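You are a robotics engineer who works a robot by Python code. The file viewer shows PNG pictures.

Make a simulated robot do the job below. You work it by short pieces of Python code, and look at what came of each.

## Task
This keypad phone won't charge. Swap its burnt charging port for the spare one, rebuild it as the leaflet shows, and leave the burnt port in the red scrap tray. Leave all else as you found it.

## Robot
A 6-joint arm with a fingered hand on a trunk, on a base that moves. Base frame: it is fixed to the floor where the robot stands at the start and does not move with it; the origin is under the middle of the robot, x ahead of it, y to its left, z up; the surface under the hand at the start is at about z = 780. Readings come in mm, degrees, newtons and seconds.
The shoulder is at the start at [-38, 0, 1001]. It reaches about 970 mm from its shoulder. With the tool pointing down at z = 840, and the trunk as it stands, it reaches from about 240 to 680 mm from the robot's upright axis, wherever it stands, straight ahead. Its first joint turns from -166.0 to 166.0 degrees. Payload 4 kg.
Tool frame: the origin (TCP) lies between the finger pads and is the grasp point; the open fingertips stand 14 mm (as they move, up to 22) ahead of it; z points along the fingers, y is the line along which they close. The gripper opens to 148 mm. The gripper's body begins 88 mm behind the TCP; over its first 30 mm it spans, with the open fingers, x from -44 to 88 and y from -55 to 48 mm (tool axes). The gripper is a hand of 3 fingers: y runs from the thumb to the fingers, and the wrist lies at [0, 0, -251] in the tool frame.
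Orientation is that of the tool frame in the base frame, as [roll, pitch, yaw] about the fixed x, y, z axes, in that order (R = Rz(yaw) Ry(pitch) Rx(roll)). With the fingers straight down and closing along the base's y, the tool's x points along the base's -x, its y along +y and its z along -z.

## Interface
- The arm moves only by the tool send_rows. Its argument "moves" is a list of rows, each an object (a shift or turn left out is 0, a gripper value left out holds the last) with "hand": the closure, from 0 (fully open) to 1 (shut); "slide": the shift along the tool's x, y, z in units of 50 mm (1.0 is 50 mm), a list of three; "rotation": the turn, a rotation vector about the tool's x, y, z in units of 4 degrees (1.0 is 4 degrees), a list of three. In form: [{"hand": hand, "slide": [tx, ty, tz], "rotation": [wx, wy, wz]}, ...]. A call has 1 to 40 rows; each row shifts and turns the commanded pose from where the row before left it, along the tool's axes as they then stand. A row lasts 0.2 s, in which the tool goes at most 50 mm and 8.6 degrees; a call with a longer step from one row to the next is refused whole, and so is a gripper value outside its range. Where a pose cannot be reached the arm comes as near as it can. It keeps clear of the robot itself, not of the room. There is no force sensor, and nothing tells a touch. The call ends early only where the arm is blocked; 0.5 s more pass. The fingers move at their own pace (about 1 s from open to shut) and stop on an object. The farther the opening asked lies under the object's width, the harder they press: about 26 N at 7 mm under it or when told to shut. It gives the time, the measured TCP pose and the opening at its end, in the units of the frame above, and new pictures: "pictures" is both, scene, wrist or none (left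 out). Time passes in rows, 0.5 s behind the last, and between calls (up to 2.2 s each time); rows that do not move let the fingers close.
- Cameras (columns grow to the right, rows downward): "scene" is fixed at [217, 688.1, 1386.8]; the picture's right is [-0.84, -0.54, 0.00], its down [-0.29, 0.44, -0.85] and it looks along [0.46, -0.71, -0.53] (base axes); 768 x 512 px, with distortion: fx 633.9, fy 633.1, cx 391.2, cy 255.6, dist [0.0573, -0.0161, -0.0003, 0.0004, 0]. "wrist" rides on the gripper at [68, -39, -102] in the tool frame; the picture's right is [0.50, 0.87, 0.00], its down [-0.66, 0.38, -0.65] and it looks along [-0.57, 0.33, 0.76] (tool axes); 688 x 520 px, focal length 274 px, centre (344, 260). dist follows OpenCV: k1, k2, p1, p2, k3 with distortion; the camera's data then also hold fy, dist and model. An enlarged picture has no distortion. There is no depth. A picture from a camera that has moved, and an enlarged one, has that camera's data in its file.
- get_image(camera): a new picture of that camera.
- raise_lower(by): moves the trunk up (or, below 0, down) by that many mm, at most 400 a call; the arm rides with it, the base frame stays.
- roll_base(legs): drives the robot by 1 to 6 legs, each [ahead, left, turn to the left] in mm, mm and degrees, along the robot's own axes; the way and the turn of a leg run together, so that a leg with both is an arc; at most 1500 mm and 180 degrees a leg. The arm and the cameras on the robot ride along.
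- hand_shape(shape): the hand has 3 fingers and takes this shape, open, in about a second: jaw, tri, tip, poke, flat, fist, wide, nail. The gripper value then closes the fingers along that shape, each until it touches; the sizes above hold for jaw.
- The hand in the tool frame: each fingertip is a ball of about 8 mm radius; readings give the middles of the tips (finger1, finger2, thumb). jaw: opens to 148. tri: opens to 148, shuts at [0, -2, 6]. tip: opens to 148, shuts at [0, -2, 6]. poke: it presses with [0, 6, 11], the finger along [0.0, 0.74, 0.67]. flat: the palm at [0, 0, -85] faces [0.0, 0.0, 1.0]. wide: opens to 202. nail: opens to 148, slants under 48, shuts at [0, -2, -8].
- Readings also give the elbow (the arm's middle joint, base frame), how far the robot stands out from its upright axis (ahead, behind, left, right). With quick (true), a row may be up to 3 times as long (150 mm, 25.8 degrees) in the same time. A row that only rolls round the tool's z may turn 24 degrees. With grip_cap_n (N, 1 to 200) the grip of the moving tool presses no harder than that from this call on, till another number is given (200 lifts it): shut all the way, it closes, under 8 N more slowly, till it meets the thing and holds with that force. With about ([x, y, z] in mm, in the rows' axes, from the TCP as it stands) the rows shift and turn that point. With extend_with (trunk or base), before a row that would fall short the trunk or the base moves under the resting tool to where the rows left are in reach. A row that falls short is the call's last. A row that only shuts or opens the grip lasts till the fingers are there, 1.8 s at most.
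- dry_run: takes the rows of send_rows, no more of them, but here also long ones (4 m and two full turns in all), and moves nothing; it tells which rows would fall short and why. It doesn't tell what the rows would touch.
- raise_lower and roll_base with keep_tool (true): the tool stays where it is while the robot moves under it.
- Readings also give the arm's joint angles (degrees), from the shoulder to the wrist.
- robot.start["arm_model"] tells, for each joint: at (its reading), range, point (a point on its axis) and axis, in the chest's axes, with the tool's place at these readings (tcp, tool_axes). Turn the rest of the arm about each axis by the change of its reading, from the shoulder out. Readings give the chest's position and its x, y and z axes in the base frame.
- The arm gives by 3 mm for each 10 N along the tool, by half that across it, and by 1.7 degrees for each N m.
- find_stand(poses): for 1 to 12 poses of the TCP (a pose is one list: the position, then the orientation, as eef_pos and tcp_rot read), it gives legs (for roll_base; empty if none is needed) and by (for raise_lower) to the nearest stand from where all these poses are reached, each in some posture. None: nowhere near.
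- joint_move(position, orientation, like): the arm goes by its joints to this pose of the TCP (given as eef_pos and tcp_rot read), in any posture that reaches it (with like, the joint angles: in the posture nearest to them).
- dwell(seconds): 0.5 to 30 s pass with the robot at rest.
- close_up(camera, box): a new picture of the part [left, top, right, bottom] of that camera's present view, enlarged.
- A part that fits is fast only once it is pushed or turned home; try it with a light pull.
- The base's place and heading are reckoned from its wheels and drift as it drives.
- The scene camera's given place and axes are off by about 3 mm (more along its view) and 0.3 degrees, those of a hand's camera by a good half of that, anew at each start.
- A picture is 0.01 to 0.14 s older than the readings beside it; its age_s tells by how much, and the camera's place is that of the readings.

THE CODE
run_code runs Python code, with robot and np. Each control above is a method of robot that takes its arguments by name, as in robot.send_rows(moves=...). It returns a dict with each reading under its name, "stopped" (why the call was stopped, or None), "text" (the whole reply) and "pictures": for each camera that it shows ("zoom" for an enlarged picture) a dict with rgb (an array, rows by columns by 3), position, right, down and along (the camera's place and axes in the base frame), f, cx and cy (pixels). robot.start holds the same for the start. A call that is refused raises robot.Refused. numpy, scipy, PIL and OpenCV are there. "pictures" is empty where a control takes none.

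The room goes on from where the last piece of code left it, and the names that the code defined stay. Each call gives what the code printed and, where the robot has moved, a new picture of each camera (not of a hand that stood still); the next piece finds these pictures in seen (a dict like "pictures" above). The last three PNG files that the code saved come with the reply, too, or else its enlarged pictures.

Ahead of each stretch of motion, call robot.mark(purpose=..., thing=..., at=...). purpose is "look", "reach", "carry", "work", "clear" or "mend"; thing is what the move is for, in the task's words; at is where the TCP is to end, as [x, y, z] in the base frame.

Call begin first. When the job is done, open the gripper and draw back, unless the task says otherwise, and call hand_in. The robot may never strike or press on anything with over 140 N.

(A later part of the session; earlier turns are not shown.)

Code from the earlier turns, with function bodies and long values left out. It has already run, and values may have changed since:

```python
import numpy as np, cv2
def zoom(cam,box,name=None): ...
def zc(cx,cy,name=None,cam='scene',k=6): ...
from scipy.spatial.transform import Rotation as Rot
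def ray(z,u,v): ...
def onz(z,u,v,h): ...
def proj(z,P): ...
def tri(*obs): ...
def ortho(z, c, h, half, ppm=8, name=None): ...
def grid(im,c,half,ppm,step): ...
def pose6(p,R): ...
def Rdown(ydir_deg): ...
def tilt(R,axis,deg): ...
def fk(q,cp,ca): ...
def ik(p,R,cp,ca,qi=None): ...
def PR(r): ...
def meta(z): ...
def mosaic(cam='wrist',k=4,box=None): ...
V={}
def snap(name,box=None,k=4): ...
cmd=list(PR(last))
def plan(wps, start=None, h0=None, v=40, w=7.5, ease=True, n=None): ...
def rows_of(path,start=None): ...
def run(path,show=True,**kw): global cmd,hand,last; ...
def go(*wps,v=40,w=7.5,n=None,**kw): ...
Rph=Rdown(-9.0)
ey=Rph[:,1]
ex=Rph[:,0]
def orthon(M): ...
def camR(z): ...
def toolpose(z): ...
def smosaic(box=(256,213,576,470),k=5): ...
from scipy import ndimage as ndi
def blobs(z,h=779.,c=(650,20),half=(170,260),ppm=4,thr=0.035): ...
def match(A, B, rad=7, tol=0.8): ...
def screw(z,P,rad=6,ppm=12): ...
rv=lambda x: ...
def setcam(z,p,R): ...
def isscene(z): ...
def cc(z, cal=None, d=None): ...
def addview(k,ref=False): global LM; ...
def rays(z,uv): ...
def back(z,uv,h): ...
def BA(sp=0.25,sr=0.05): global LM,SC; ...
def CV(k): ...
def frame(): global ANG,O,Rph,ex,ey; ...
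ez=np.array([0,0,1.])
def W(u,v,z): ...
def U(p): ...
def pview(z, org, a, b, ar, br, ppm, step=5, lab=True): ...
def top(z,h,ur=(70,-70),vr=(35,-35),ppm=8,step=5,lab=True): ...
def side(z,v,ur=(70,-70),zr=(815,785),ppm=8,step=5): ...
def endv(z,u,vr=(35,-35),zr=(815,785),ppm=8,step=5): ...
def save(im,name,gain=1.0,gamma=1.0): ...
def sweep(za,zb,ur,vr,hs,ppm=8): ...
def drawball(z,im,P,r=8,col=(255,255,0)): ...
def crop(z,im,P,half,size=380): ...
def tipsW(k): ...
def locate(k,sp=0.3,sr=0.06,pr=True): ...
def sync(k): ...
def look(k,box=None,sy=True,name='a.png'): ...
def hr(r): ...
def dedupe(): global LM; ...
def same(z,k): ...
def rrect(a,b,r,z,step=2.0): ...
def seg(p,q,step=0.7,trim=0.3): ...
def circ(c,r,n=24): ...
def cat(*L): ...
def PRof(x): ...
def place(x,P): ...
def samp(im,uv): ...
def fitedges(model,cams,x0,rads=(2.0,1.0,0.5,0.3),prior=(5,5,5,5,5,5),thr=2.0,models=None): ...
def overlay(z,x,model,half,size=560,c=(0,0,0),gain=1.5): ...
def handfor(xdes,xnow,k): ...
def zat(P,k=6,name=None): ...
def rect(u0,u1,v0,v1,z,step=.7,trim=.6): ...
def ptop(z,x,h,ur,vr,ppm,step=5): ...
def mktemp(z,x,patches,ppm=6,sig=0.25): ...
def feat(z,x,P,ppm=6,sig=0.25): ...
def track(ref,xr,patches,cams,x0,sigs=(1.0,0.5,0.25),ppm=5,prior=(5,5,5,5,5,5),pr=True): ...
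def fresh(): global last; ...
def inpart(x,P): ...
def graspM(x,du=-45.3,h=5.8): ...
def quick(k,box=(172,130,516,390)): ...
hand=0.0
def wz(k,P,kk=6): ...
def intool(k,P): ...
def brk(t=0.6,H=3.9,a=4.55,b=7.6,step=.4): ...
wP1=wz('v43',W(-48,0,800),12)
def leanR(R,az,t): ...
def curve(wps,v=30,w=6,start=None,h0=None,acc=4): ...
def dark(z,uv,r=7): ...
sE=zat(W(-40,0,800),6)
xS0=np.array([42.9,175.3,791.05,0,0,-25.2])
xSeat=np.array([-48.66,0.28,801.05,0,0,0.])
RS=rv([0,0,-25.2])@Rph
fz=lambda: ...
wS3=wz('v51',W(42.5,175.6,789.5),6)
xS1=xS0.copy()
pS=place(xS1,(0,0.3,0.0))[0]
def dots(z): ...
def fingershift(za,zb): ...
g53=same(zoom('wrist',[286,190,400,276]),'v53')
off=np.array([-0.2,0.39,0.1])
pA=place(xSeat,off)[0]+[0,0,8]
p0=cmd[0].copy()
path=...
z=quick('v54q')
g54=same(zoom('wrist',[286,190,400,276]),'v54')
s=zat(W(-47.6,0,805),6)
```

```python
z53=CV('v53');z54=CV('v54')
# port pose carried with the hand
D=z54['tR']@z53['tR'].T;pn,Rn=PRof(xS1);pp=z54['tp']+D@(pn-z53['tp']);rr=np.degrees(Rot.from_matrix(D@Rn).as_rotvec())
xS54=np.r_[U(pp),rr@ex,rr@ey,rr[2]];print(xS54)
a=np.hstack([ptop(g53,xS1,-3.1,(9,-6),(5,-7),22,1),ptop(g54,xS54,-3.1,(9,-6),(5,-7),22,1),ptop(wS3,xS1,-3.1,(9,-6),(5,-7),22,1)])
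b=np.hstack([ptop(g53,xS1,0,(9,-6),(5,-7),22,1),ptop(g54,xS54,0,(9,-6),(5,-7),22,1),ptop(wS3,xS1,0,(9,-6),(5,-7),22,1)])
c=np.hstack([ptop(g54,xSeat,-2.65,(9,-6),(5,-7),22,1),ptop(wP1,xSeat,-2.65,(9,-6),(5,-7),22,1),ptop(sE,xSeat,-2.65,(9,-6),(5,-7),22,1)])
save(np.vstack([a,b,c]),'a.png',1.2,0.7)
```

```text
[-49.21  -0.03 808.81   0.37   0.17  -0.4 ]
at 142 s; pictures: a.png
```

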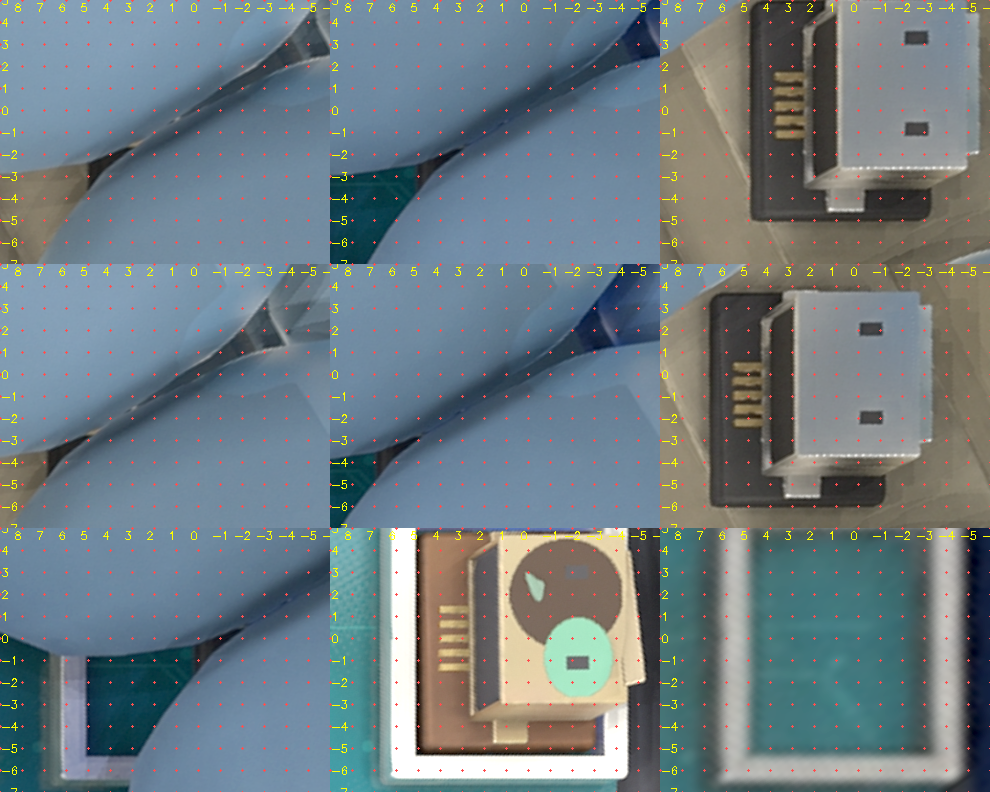

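```python
xS54[0]+=0.05
xd=xSeat.copy();xd[1]-=0.05;xd[2]=803.2
sync('v54')
pH,RH=handfor(xd,xS54,'v54')
robot.mark(purpose='carry',thing='spare charging port into its frame',at=[float(a) for a in pH-[0,0,2.1]])
r=run(plan([(pH,RH,1.0,2.5)]))
def carried(x,k0,k1):
    a=CV(k0);b=CV(k1);D=b['tR']@a['tR'].T;pn,Rn=PRof(x);pp=b['tp']+D@(pn-a['tp']);rr=np.degrees(Rot.from_matrix(D@Rn).as_rotvec())
    return np.r_[U(pp),rr@ex,rr@ey,rr[2]]
z=look('v55',sy=False,name=None)
xS55=carried(xS54,'v54','v55');print(xS55)
```

```text
t 143.2 stop None cmd [504.95 -20.42 803.42] meas-cmd [-0.15  0.62  0.18] rot [ 0.16  0.32 -0.02] hand 1.0 w 1.4 [[7.7, 5.0, -7.6], [-7.9, 4.0, -6.4], [0.1, -9.4, -7.9]] chest [142.2, 120.4, 1007.6]
v55 blobs 122 matched 104 screws [3]
v55 d [ 0.1   0.43 -1.27  0.06 -0.01  0.01] rms 0.18 TCP uvz [-48.49   0.16 803.39] rot vs phone (tool axes) [ 0.14  0.01 -0.12]
   true-cmd uvz [ 0.42 -0.46 -0.03] [ 0.38  0.12 -0.04]
[-48.24  -0.24 803.18   0.38   0.12   0.04]
at 143 s; pictures: scene, wrist, 970_zoom.png, 971_zoom.png, 972_zoom.png
```

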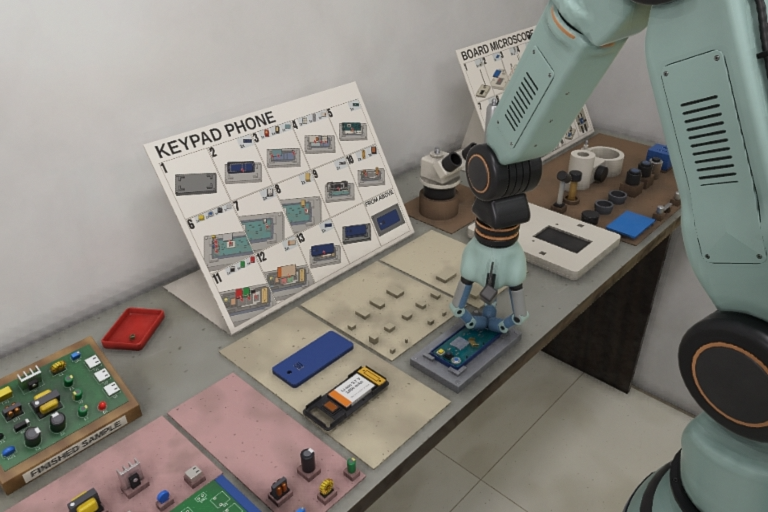

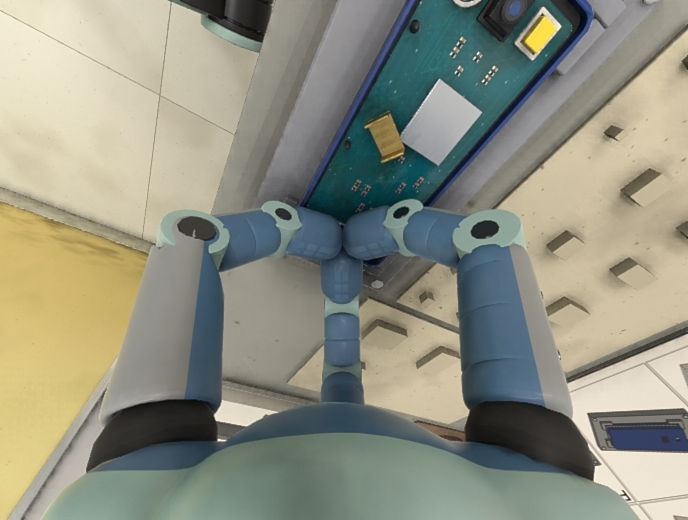

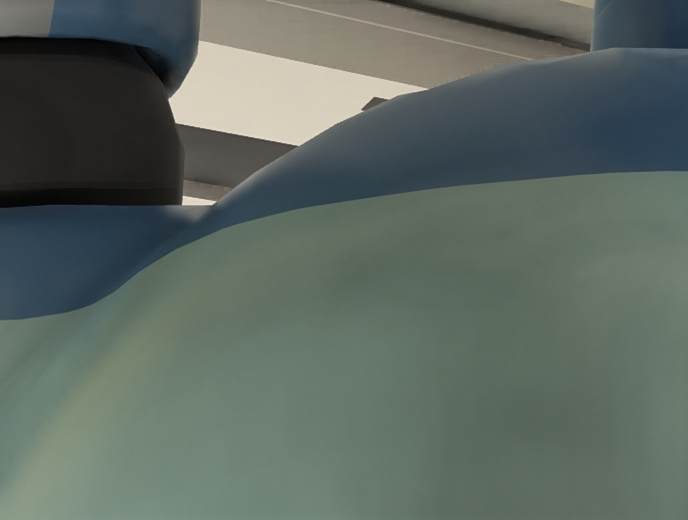

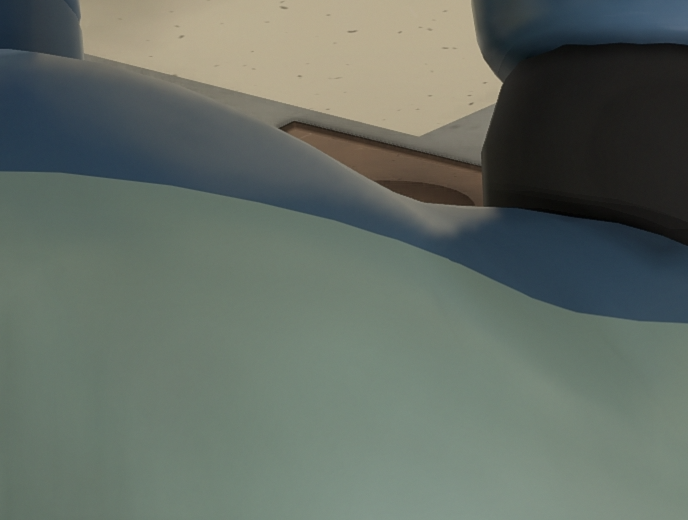

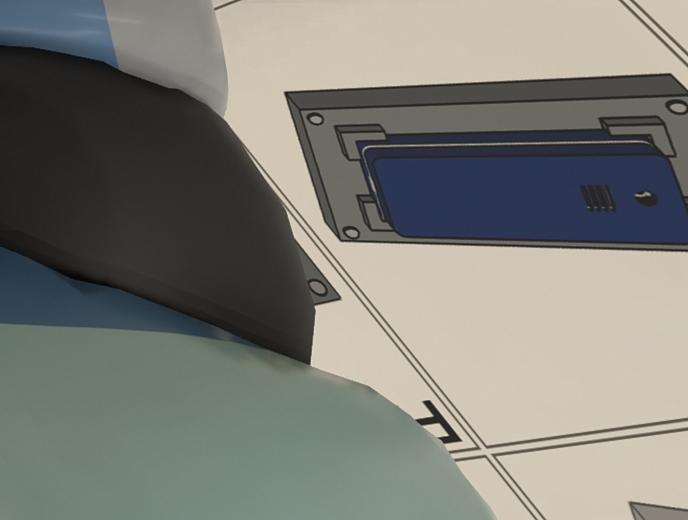

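```python
def nudge(du,dv,dz,h=None,n=1,**kw):
    p=cmd[0]+du*ex+dv*ey+dz*ez;p0=cmd[0].copy();h=hand if h is None else h
    return run([(p0+(p-p0)*(i+1)/n,cmd[1].copy(),h) for i in range(n)],**kw)
r=nudge(-0.42,0.47,-0.65)
z=look('v56',sy=False,name=None)
xS56=carried(xS54,'v54','v56');print(xS56)
g56=same(zoom('wrist',[286,190,400,276]),'v56')
save(np.hstack([ptop(g56,xSeat,-2.65,(9,-6),(5,-7),32,1),ptop(g56,xS56,-3.1,(9,-6),(5,-7),32,1)]),'a.png',1.3,0.6)
```

```text
t 143.6 stop None cmd [505.34 -20.92 802.77] meas-cmd [-1.24  1.72 -0.17] rot [ 0.16  0.32 -0.02] hand 1.0 w 1.4 [[7.7, 5.0, -7.6], [-7.9, 4.0, -6.4], [0.1, -9.4, -7.9]] chest [142.2, 120.4, 1007.6]
v56 blobs 122 matched 106 screws [3]
v56 d [ 0.67 -0.78 -0.74  0.04  0.06 -0.11] rms 0.21 TCP uvz [-48.49   0.32 802.44] rot vs phone (tool axes) [ 0.13  0.01 -0.13]
   true-cmd uvz [ 0.85 -0.78 -0.33] [ 0.37  0.12 -0.05]
[-48.23  -0.08 802.22   0.37   0.12   0.05]
at 144 s; pictures: scene, wrist, a.png
```

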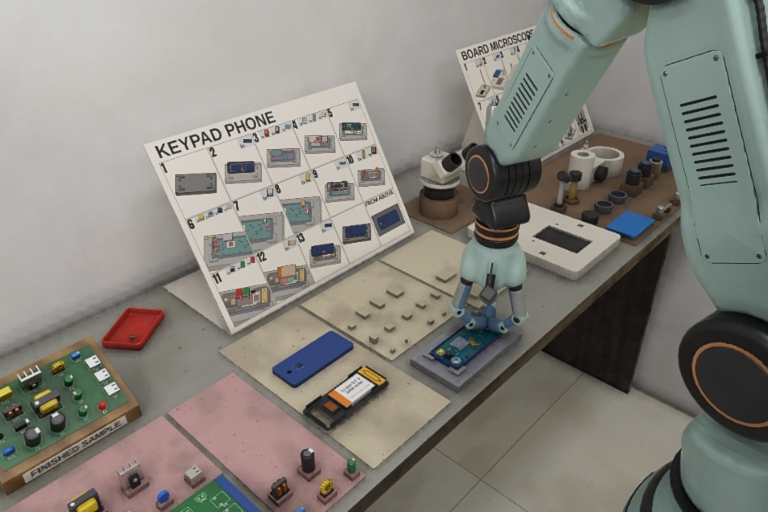

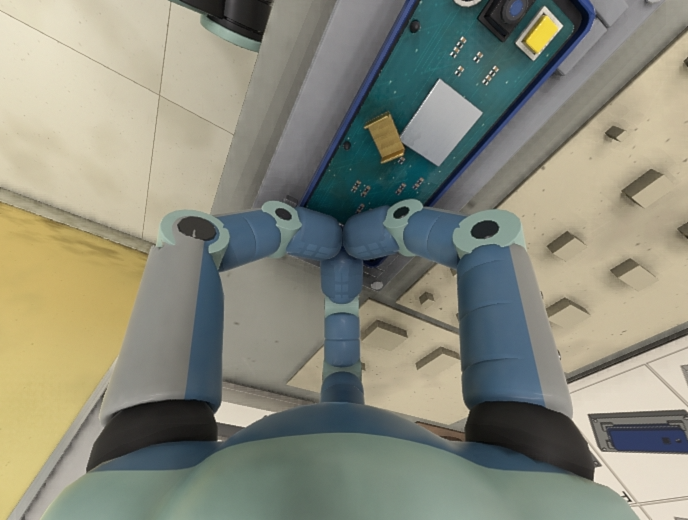

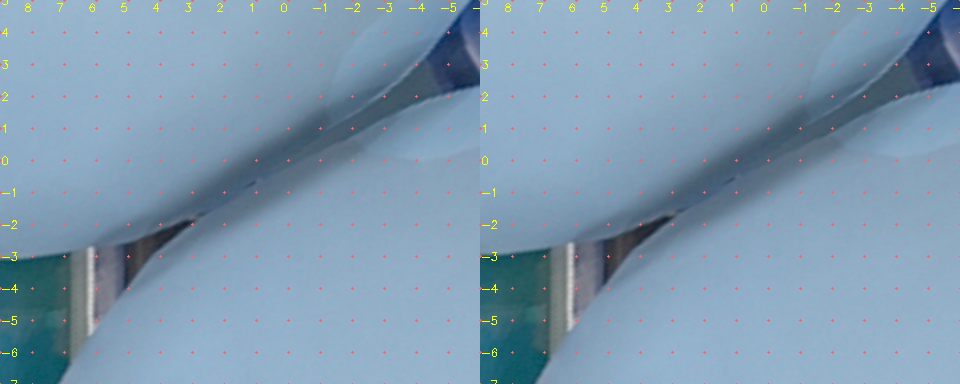

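```python
r=nudge(-0.5,0.3,0.15)
z=look('v57',sy=False,name=None)
xS57=carried(xS54,'v54','v57');print(xS57)
g57=same(zoom('wrist',[286,190,400,276]),'v57')
save(np.hstack([ptop(g57,xSeat,-2.65,(9,-6),(5,-7),32,1),ptop(g57,xS57,-3.1,(9,-6),(5,-7),32,1)]),'a.png',1.3,0.6)
```

```text
t 144.0 stop None cmd [505.55 -21.46 802.92] meas-cmd [-1.15  1.86  0.28] rot [ 0.16  0.32 -0.02] hand 1.0 w 1.5 [[7.8, 4.6, -7.0], [-7.9, 4.0, -6.4], [0.1, -9.4, -7.9]] chest [142.2, 120.4, 1007.6]
v57 blobs 118 matched 103 screws [3]
v57 d [ 1.25 -0.36 -1.45  0.03  0.06  0.05] rms 0.2 TCP uvz [-49.1    0.97 802.39] rot vs phone (tool axes) [ 0.15  0.02 -0.13]
   true-cmd uvz [ 0.73 -0.42 -0.53] [ 0.39  0.12 -0.05]
[-48.85   0.58 802.17   0.39   0.12   0.05]
at 144 s; pictures: scene, wrist, a.png
```

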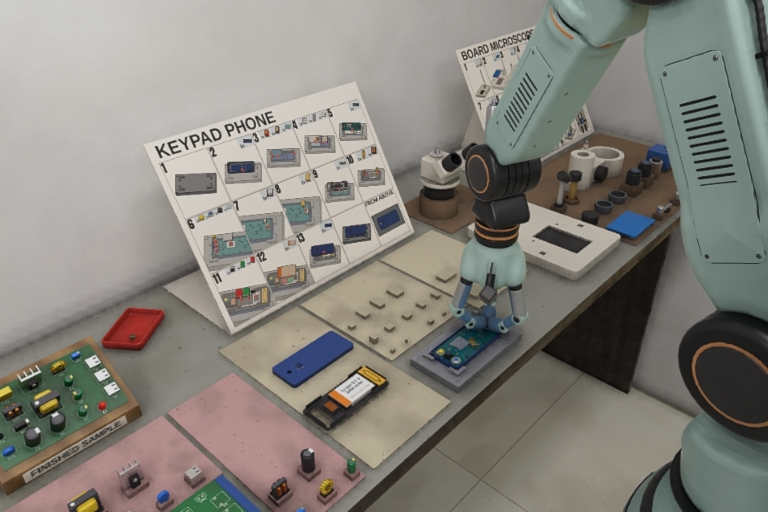

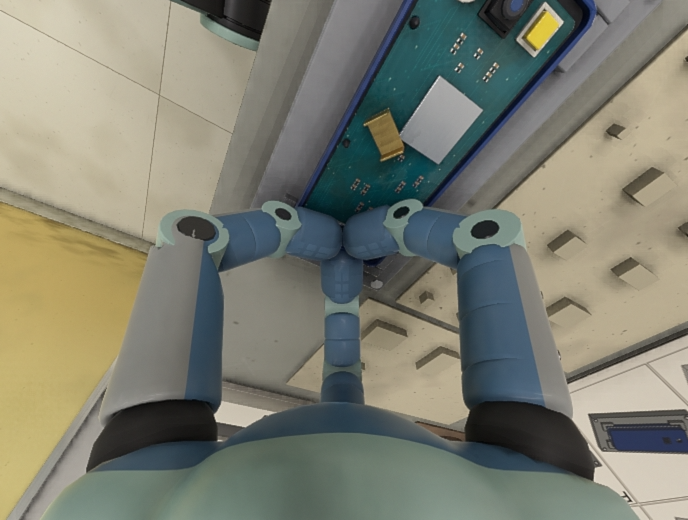

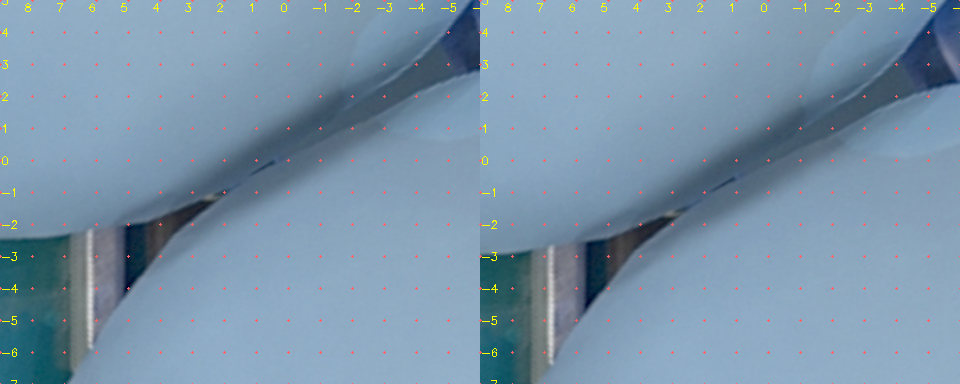

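```python
r=nudge(0.45,-0.4,-1.5,n=2)
z=look('v58',sy=False,name=None)
xS58=carried(xS54,'v54','v58');print(xS58)
g58=same(zoom('wrist',[286,190,400,276]),'v58')
z=quick('v58q');print(fingershift(V['v53'],V['v58q']))
save(np.hstack([ptop(g58,xSeat,-3.1,(9,-6),(5,-7),32,1),ptop(g58,xS58,-3.1,(9,-6),(5,-7),32,1)]),'a.png',1.3,0.6)
```

```text
t 144.6 stop None cmd [505.23 -20.95 801.42] meas-cmd [ 0.17 -0.65  1.48] rot [ 0.06  0.33 -0.02] hand 1.0 w 1.9 [[8.1, 4.2, -6.3], [-7.9, 4.0, -6.4], [0.1, -9.4, -7.9]] chest [142.1, 120.5, 1007.6]
v58 blobs 120 matched 105 screws [3]
v58 d [ 0.88 -0.82  0.15 -0.04  0.05  0.06] rms 0.16 TCP uvz [-49.26   1.15 801.74] rot vs phone (tool axes) [ 0.12  0.   -0.12]
   true-cmd uvz [0.12 0.16 0.32] [ 0.36  0.11 -0.04]
[-49.01   0.75 801.52   0.36   0.11   0.04]
v58q blobs 41 matched 35 screws [0, 3]
v58q d [-0.79  0.29  2.58  0.43  0.16  0.44] rms 1.16 TCP uvz [-48.44  -0.68 804.16] rot vs phone (tool axes) [ 0.31  0.44 -0.5 ]
[(-1.0, -0.25, 0.99), (-0.25, -0.5, 0.98), (0.25, -0.5, 0.97)]
at 145 s; pictures: scene, wrist, a.png
```

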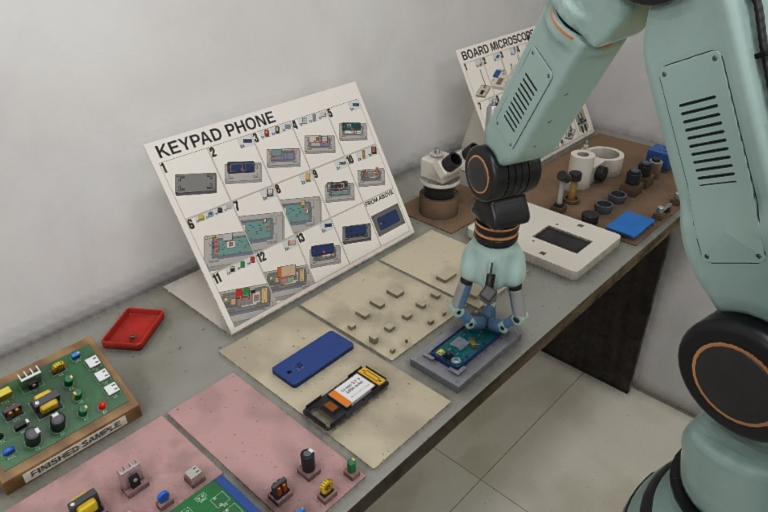

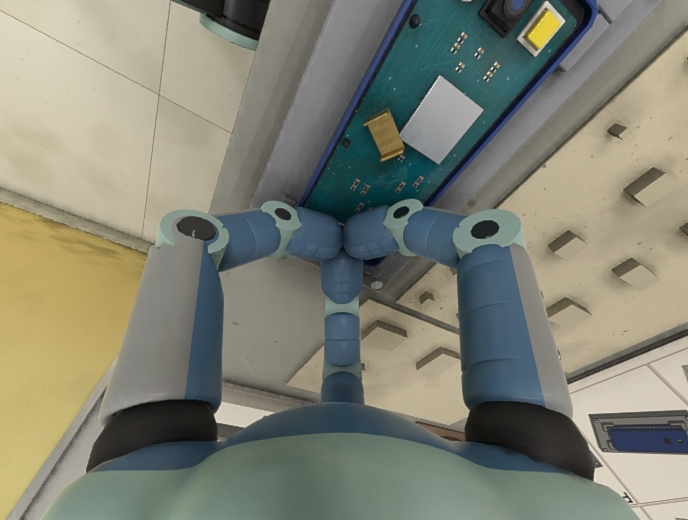

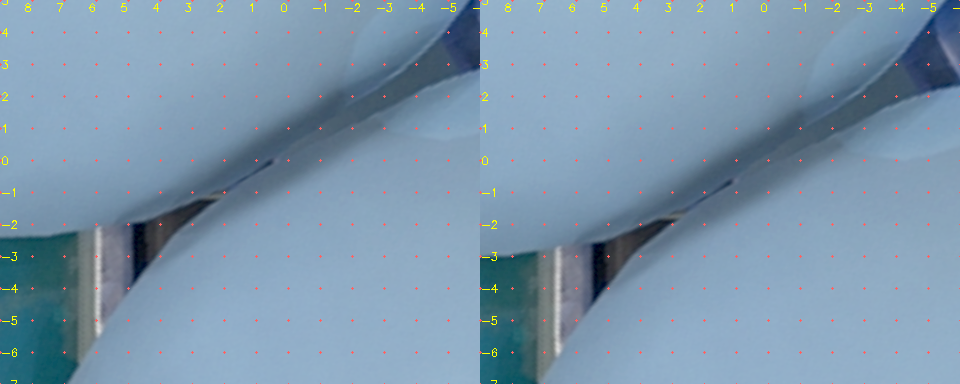

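```python
r=nudge(0.5,-0.55,-0.6,n=2)
z=look('v59',sy=False,name=None)
xS59=carried(xS54,'v54','v59');print(xS59)
g59=same(zoom('wrist',[286,190,400,276]),'v59')
z=zoom('wrist',(172,130,516,390));print(fingershift(V['v53'],z))
save(np.hstack([ptop(g59,xSeat,-3.1,(9,-6),(5,-7),32,1),ptop(g59,xS59,-3.1,(9,-6),(5,-7),32,1)]),'a.png',1.3,0.6)
```

```text
t 145.0 stop None cmd [504.77 -20.36 800.82] meas-cmd [ 0.33 -0.74  1.98] rot [ 0.06  0.33 -0.02] hand 1.0 w 1.9 [[8.1, 4.2, -6.3], [-7.9, 4.0, -6.4], [0.1, -9.4, -7.9]] chest [142.1, 120.4, 1007.6]
v59 blobs 120 matched 105 screws [3]
v59 d [ 0.86 -0.84  0.13 -0.04  0.05  0.06] rms 0.17 TCP uvz [-48.9    0.83 801.7 ] rot vs phone (tool axes) [ 0.08 -0.04 -0.13]
   true-cmd uvz [-0.02  0.39  0.88] [ 0.32  0.07 -0.05]
[-48.65   0.44 801.48   0.32   0.07   0.05]
[(-1.0, -0.25, 0.99), (-0.25, -0.5, 0.98), (0.25, -0.25, 0.97)]
at 145 s; pictures: scene, wrist, a.png
```

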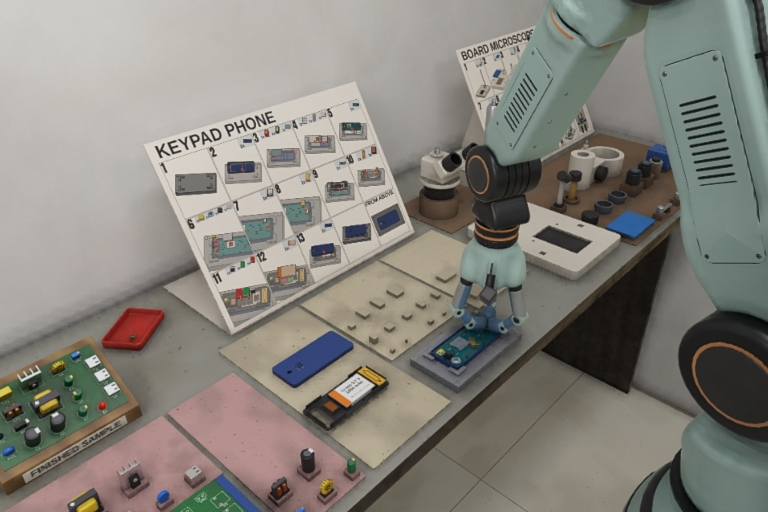

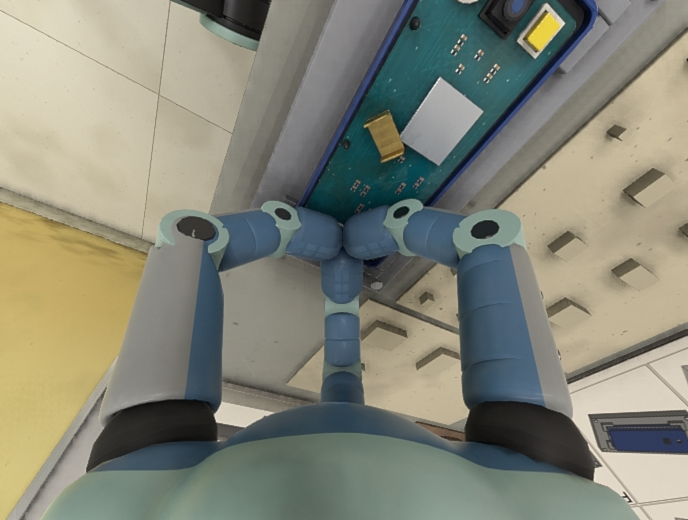

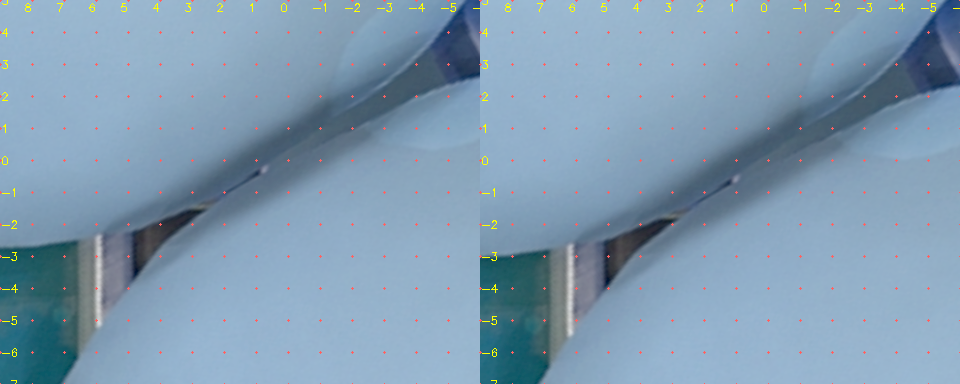

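```python
robot.mark(purpose='clear',thing='spare charging port: let go before pressing it home',at=[float(a) for a in W(-48.7,0.3,806)])
p0=cmd[0].copy();R0=cmd[1].copy()
r=run([(p0+[0,0,0.9],R0,0.95),(p0+[0,0,1.2],R0,0.89),(p0+[0,0,3],R0,0.88),(p0+[0,0,5.2]-0.3*ey,R0,0.88)])
z=look('v60',sy=False,name=None)
w60=wz('v60',W(-48,0,800),6);s60=zat(W(-47.6,0,803),6)
rows=[]
for h in (0,-3.05):
    rows.append(np.hstack([ptop(w60,xSeat,h,(8,-8),(7.5,-7.5),22,1),ptop(s60,xSeat,h,(8,-8),(7.5,-7.5),22,1),ptop(wP1,xSeat,h,(8,-8),(7.5,-7.5),22,1)]))
save(np.vstack(rows),'a.png',1.1,0.8)
```

```text
t 146.8 stop None cmd [504.48 -20.31 806.02] meas-cmd [-0.78  1.31  0.68] rot [ 0.16  0.32 -0.02] hand 0.88 w 16.7 [[13.8, 7.8, -7.0], [-15.0, 8.8, -8.9], [0.1, -17.7, -8.8]] chest [142.1, 120.5, 1007.6]
v60 blobs 118 matched 100 screws [3]
v60 d [ 0.06 -0.7  -0.   -0.    0.   -0.01] rms 0.21 TCP uvz [-48.4    0.01 805.76] rot vs phone (tool axes) [ 0.17  0.02 -0.13]
   true-cmd uvz [ 0.48 -0.14 -0.25] [ 0.41  0.12 -0.05]
at 147 s; pictures: scene, wrist, a.png
```

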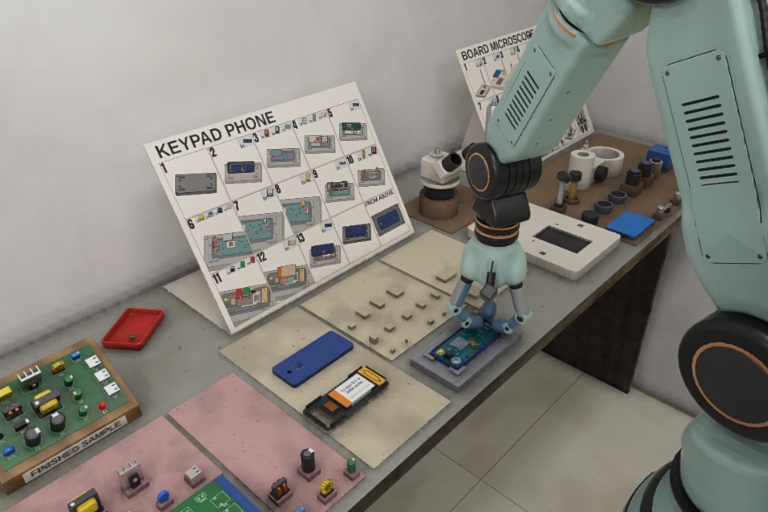

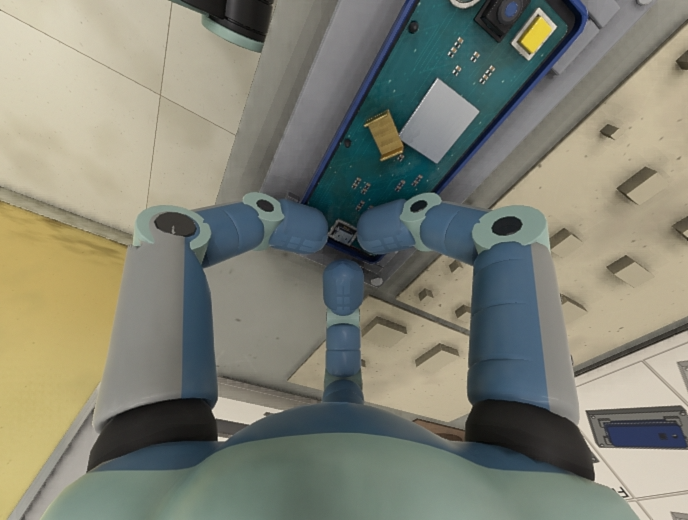

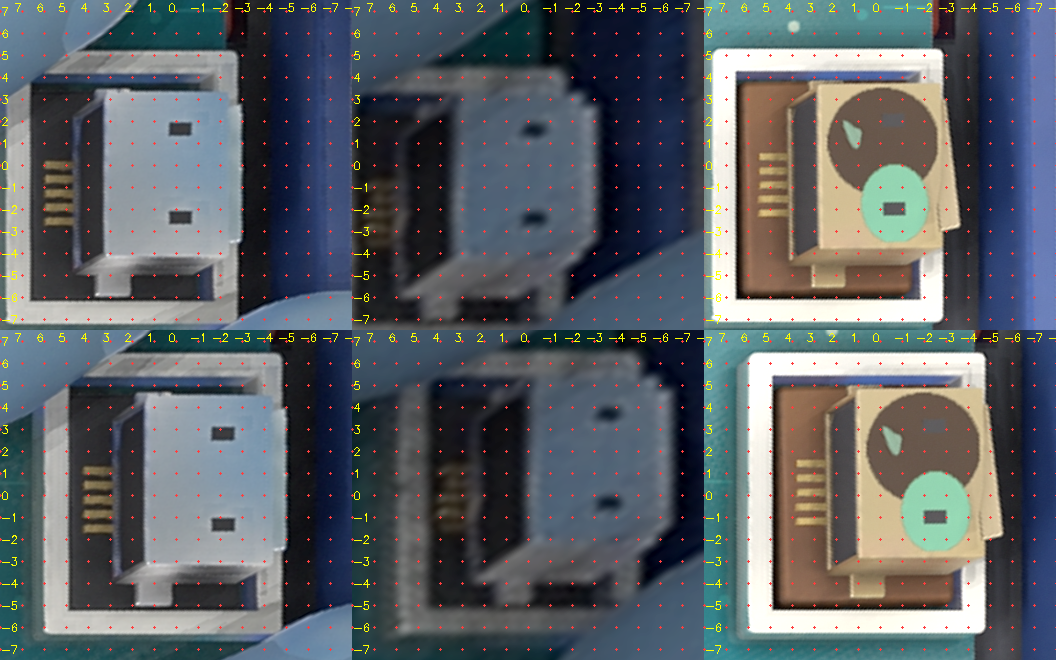

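```python
sync('v60')
robot.mark(purpose='work',thing='spare charging port: press it home',at=[float(a) for a in W(-48.4,0.0,802.5)])
p0=cmd[0].copy();R0=cmd[1].copy()
r=run([(p0,R0,1.0),(p0-[0,0,2],R0,1.0),(p0-[0,0,3.5],R0,1.0),(p0-[0,0,5],R0,1.0),(p0-[0,0,6],R0,1.0)],grip_cap_n=3)
z=look('v61',sy=False,name=None)
z=zoom('wrist',(172,130,516,390));print(fingershift(V['v50'],z))
s=zat(W(-47.6,0,805),6); save(s['rgb'],'c.png',1.2,0.8)
```

```text
t 148.7 stop None cmd [504.42 -19.82 799.76] meas-cmd [0.38 0.22 4.64] rot [-0.14 -0.15 -0.06] hand 1.0 w 0.1 [[6.3, 4.5, -7.0], [-6.9, 4.4, -7.1], [0.1, -6.9, -6.7]] chest [142.0, 120.8, 1007.7]
v61 blobs 117 matched 106 screws [3]
v61 d [-0.49 -1.93 -0.98  0.   -0.05  0.07] rms 0.22 TCP uvz [-48.57   0.16 803.42] rot vs phone (tool axes) [ 0.   -0.02 -0.12]
   true-cmd uvz [-0.17  0.15  3.66] [-0.17 -0.03  0.01]
[(0.0, -0.5, 0.98), (-3.5, 4.25, 0.97), (-3.75, 1.0, 0.98)]
at 149 s; pictures: scene, wrist, c.png
```

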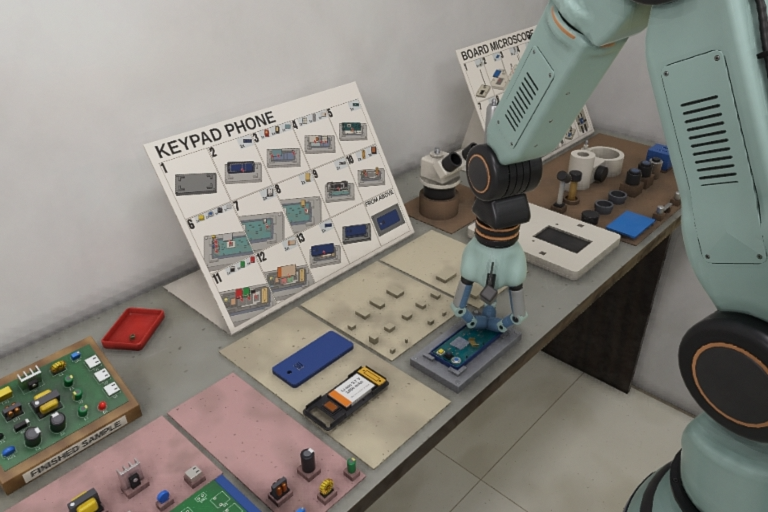

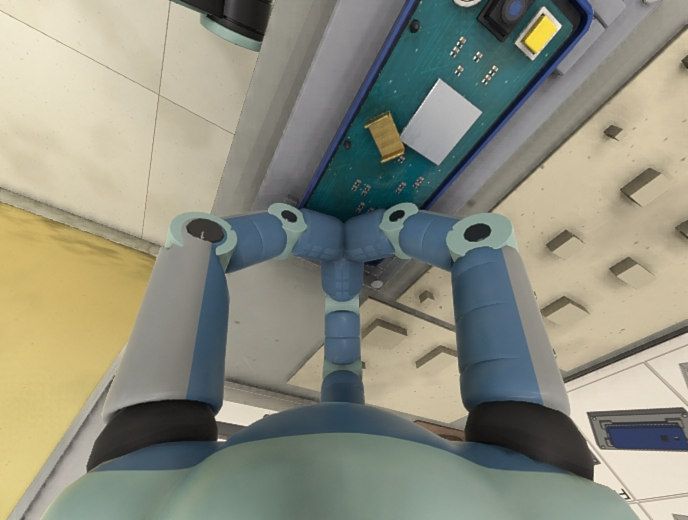

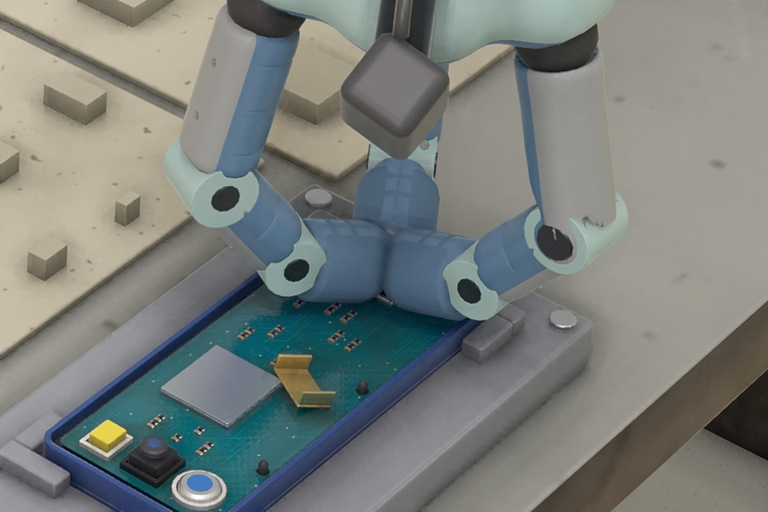

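```python
robot.mark(purpose='work',thing='spare charging port: open the nails round it for a light pull',at=[float(a) for a in W(-48.6,0.3,802)])
p0=cmd[0].copy();R0=cmd[1].copy()
r=run([(p0+[0,0,3],R0,1.0),(p0+[0,0,5],R0,1.0),(p0+[0,0,5],R0,0.9)])
z=look('v62',sy=False,name=None)
w62=wz('v62',W(-48,0,800),6);s62=zat(W(-47.6,0,803),6)
rows=[]
for h in (0,-3.05):
    rows.append(np.hstack([ptop(w62,xSeat,h,(8,-8),(7.5,-7.5),22,1),ptop(s62,xSeat,h,(8,-8),(7.5,-7.5),22,1),ptop(w60,xSeat,h,(8,-8),(7.5,-7.5),22,1)]))
save(np.vstack(rows),'a.png',1.3,0.8)
```

```text
t 150.0 stop None cmd [504.42 -19.82 804.76] meas-cmd [0.08 0.22 0.24] rot [-0.03 -0.06 -0.06] hand 0.9 w 13.7 [[13.5, 6.5, -7.8], [-13.0, 8.1, -8.9], [0.1, -15.2, -8.3]] chest [142.2, 120.5, 1007.6]
v62 blobs 115 matched 102 screws [3]
v62 d [ 0.51 -0.8  -0.34  0.01 -0.05  0.01] rms 0.15 TCP uvz [-48.49  -0.94 804.92] rot vs phone (tool axes) [ 0.15  0.02 -0.13]
   true-cmd uvz [-0.09 -0.95  0.15] [-0.01 -0.   -0.  ]
at 150 s; pictures: scene, wrist, a.png
```

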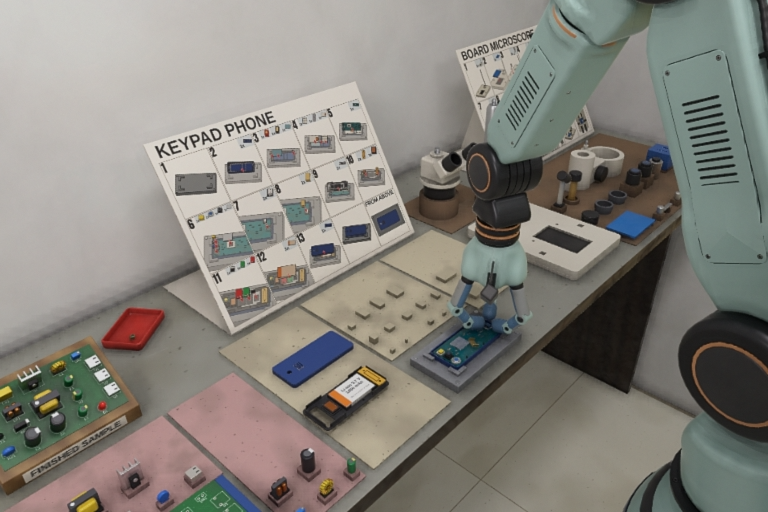

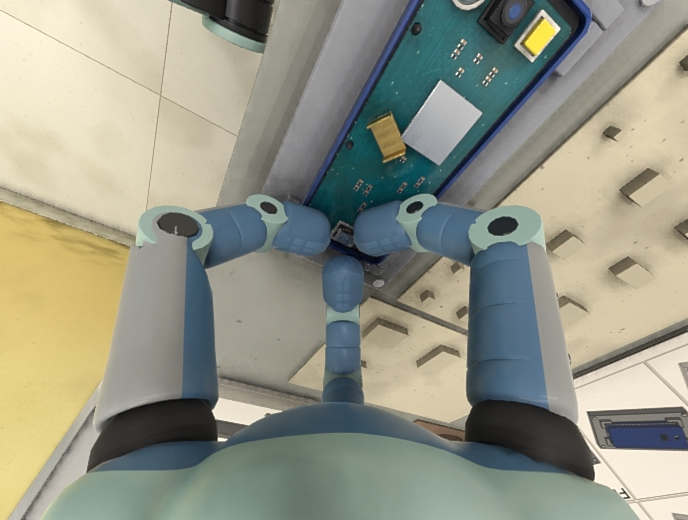

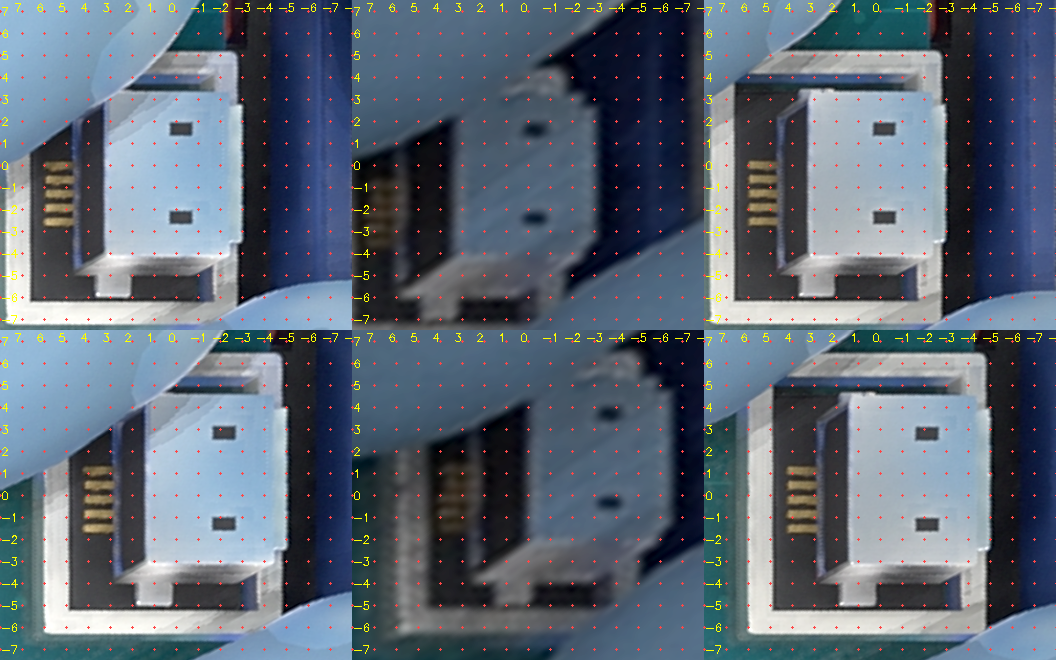

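```python
sync('v62')
pQ=W(-48.75,0.45,801.6)
robot.mark(purpose='work',thing='spare charging port: light pull to check that it holds',at=[float(a) for a in pQ])
r=run([(cmd[0]+(pQ-cmd[0])*0.55,cmd[1],0.9),(pQ,cmd[1],0.9)])
z=look('v63',sy=False,name=None)
```

```text
t 150.8 stop None cmd [504.8  -20.23 801.6 ] meas-cmd [-0.6   0.63  0.9 ] rot [-0.03 -0.05 -0.07] hand 0.9 w 14.1 [[12.6, 8.8, -7.5], [-13.0, 8.1, -8.9], [0.1, -15.2, -8.3]] chest [142.2, 120.5, 1007.6]
v63 blobs 120 matched 100 screws [3]
v63 d [ 0.53 -1.12  0.13 -0.14 -0.02  0.04] rms 0.19 TCP uvz [-48.7    0.79 801.65] rot vs phone (tool axes) [ 0.14  0.01 -0.12]
   true-cmd uvz [0.05 0.34 0.05] [-0.02 -0.01  0.01]
at 151 s; pictures: scene, wrist, 1126_zoom.png, 1127_zoom.png, 1128_zoom.png
```

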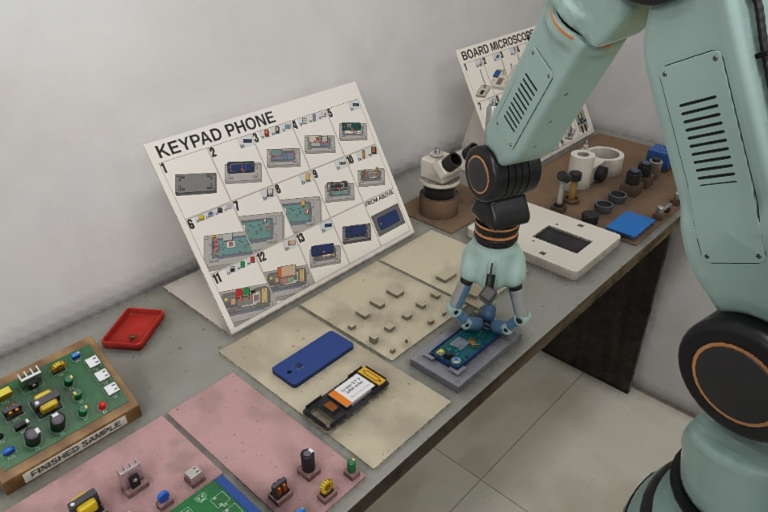

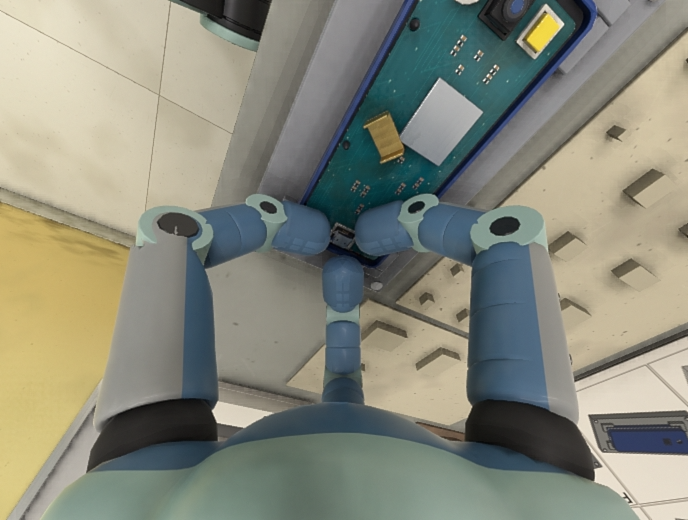

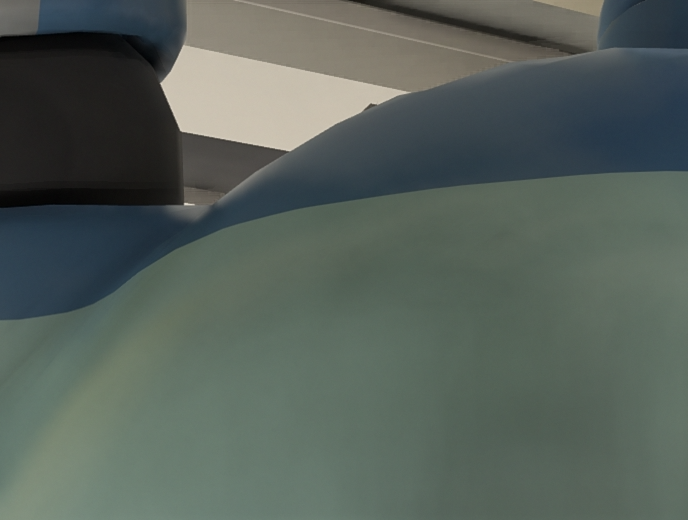

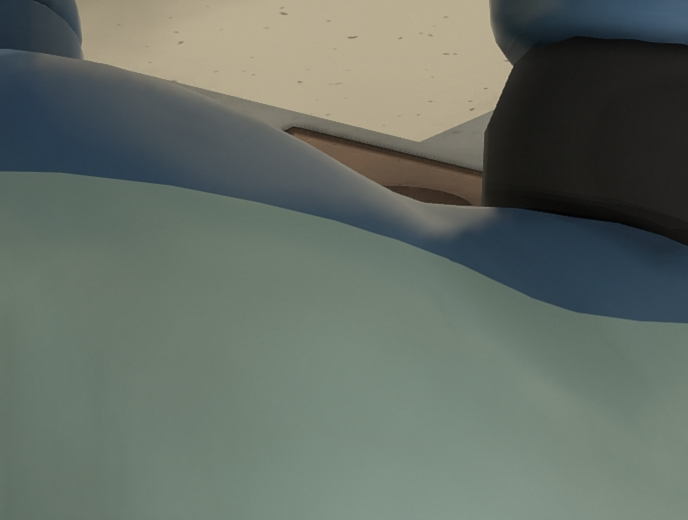

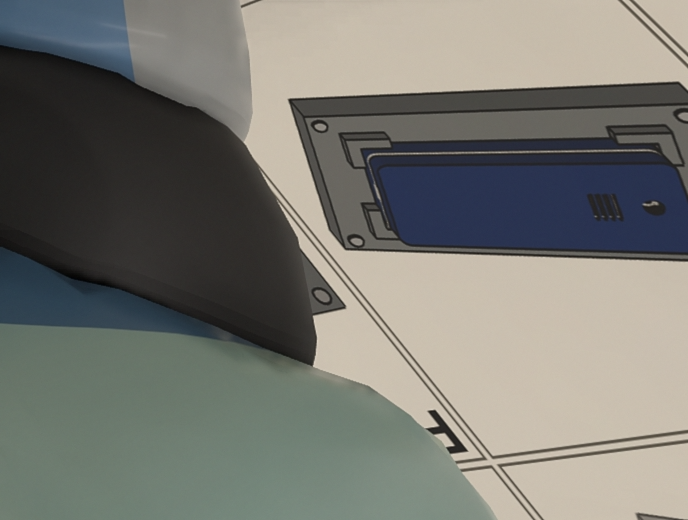

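```python
r=run([(cmd[0],cmd[1],1.0)]*3,grip_cap_n=1)
z=look('v64',sy=False,name=None)
g64=same(zoom('wrist',[286,190,400,276]),'v64')
f64=zoom('wrist',(172,130,516,390));print(fingershift(V['v53'],f64))
save(np.hstack([ptop(g64,xSeat,-3.1,(9,-6),(5,-7),32,1),ptop(w62,xSeat,-3.1,(9,-6),(5,-7),32,1)]),'a.png',1.3,0.6)
```

```text
t 152.0 stop None cmd [504.8  -20.23 801.6 ] meas-cmd [-0.7   0.63  0.9 ] rot [-0.03 -0.05 -0.07] hand 1.0 w 2.3 [[8.8, 5.2, -8.1], [-7.5, 5.2, -9.0], [-0.3, -9.7, -8.0]] chest [142.2, 120.4, 1007.6]
v64 blobs 123 matched 106 screws [3]
v64 d [ 0.54 -1.1   0.1  -0.14 -0.02  0.04] rms 0.16 TCP uvz [-48.78   0.81 801.61] rot vs phone (tool axes) [ 0.14  0.01 -0.13]
   true-cmd uvz [-0.03  0.36  0.01] [-0.01 -0.01  0.  ]
[(-1.5, -0.5, 0.98), (1.0, -0.75, 0.98), (1.5, 0.75, 0.97)]
at 152 s; pictures: scene, wrist, a.png
```

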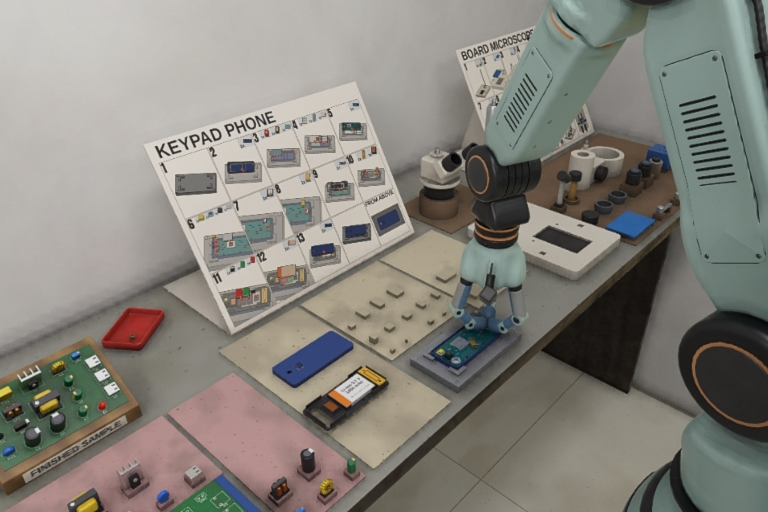

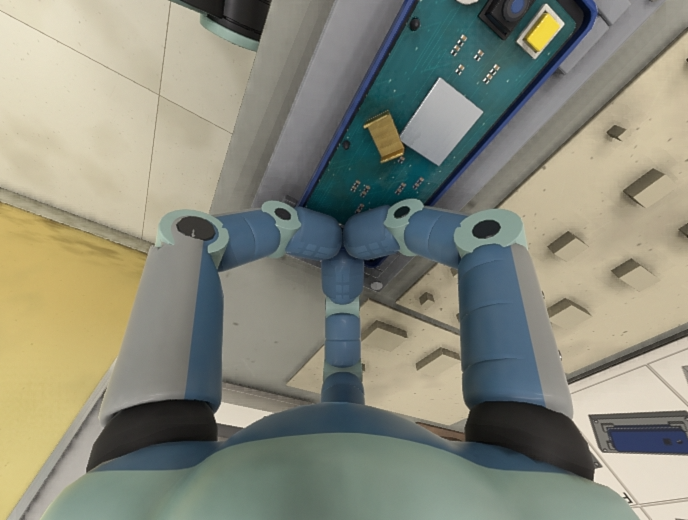

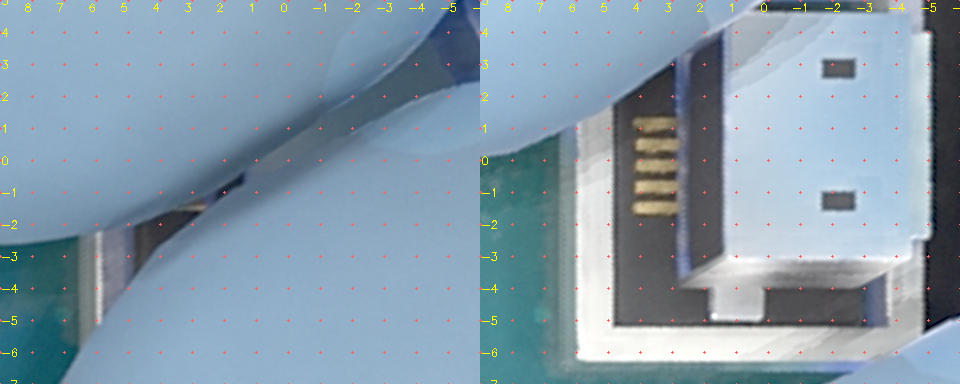

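```python
r=nudge(0,0,1.3,n=3)
z=look('v65',sy=False,name=None)
g65=same(zoom('wrist',[286,190,400,276]),'v65')
f65=zoom('wrist',(172,130,516,390));print(fingershift(V['v53'],f65))
save(np.hstack([ptop(g65,xSeat,-3.1,(9,-6),(5,-7),32,1),ptop(g64,xSeat,-3.1,(9,-6),(5,-7),32,1)]),'a.png',1.3,0.6)
save(np.hstack([cv2.resize(g['rgb'][170:380,290:400],None,fx=4,fy=4,interpolation=cv2.INTER_CUBIC) for g in (g65,g64)]),'b.png',1.5,0.6)
```

```text
t 152.7 stop None cmd [504.8  -20.23 802.9 ] meas-cmd [ 0.3  -0.17  0.8 ] rot [-0.03 -0.05 -0.07] hand 1.0 w 2.4 [[8.8, 5.2, -8.1], [-7.5, 5.2, -9.0], [0.1, -9.2, -7.8]] chest [142.1, 120.5, 1007.6]
v65 blobs 116 matched 101 screws [3]
v65 d [ 0.09 -1.09 -0.27 -0.02 -0.1   0.05] rms 0.17 TCP uvz [-48.7    0.64 802.63] rot vs phone (tool axes) [ 0.16  0.01 -0.13]
   true-cmd uvz [ 0.05  0.19 -0.27] [ 0.01 -0.    0.  ]
[(-1.0, -0.5, 0.99), (1.25, -1.0, 0.98), (1.5, 0.75, 0.97)]
at 153 s; pictures: scene, wrist, a.png, b.png
```

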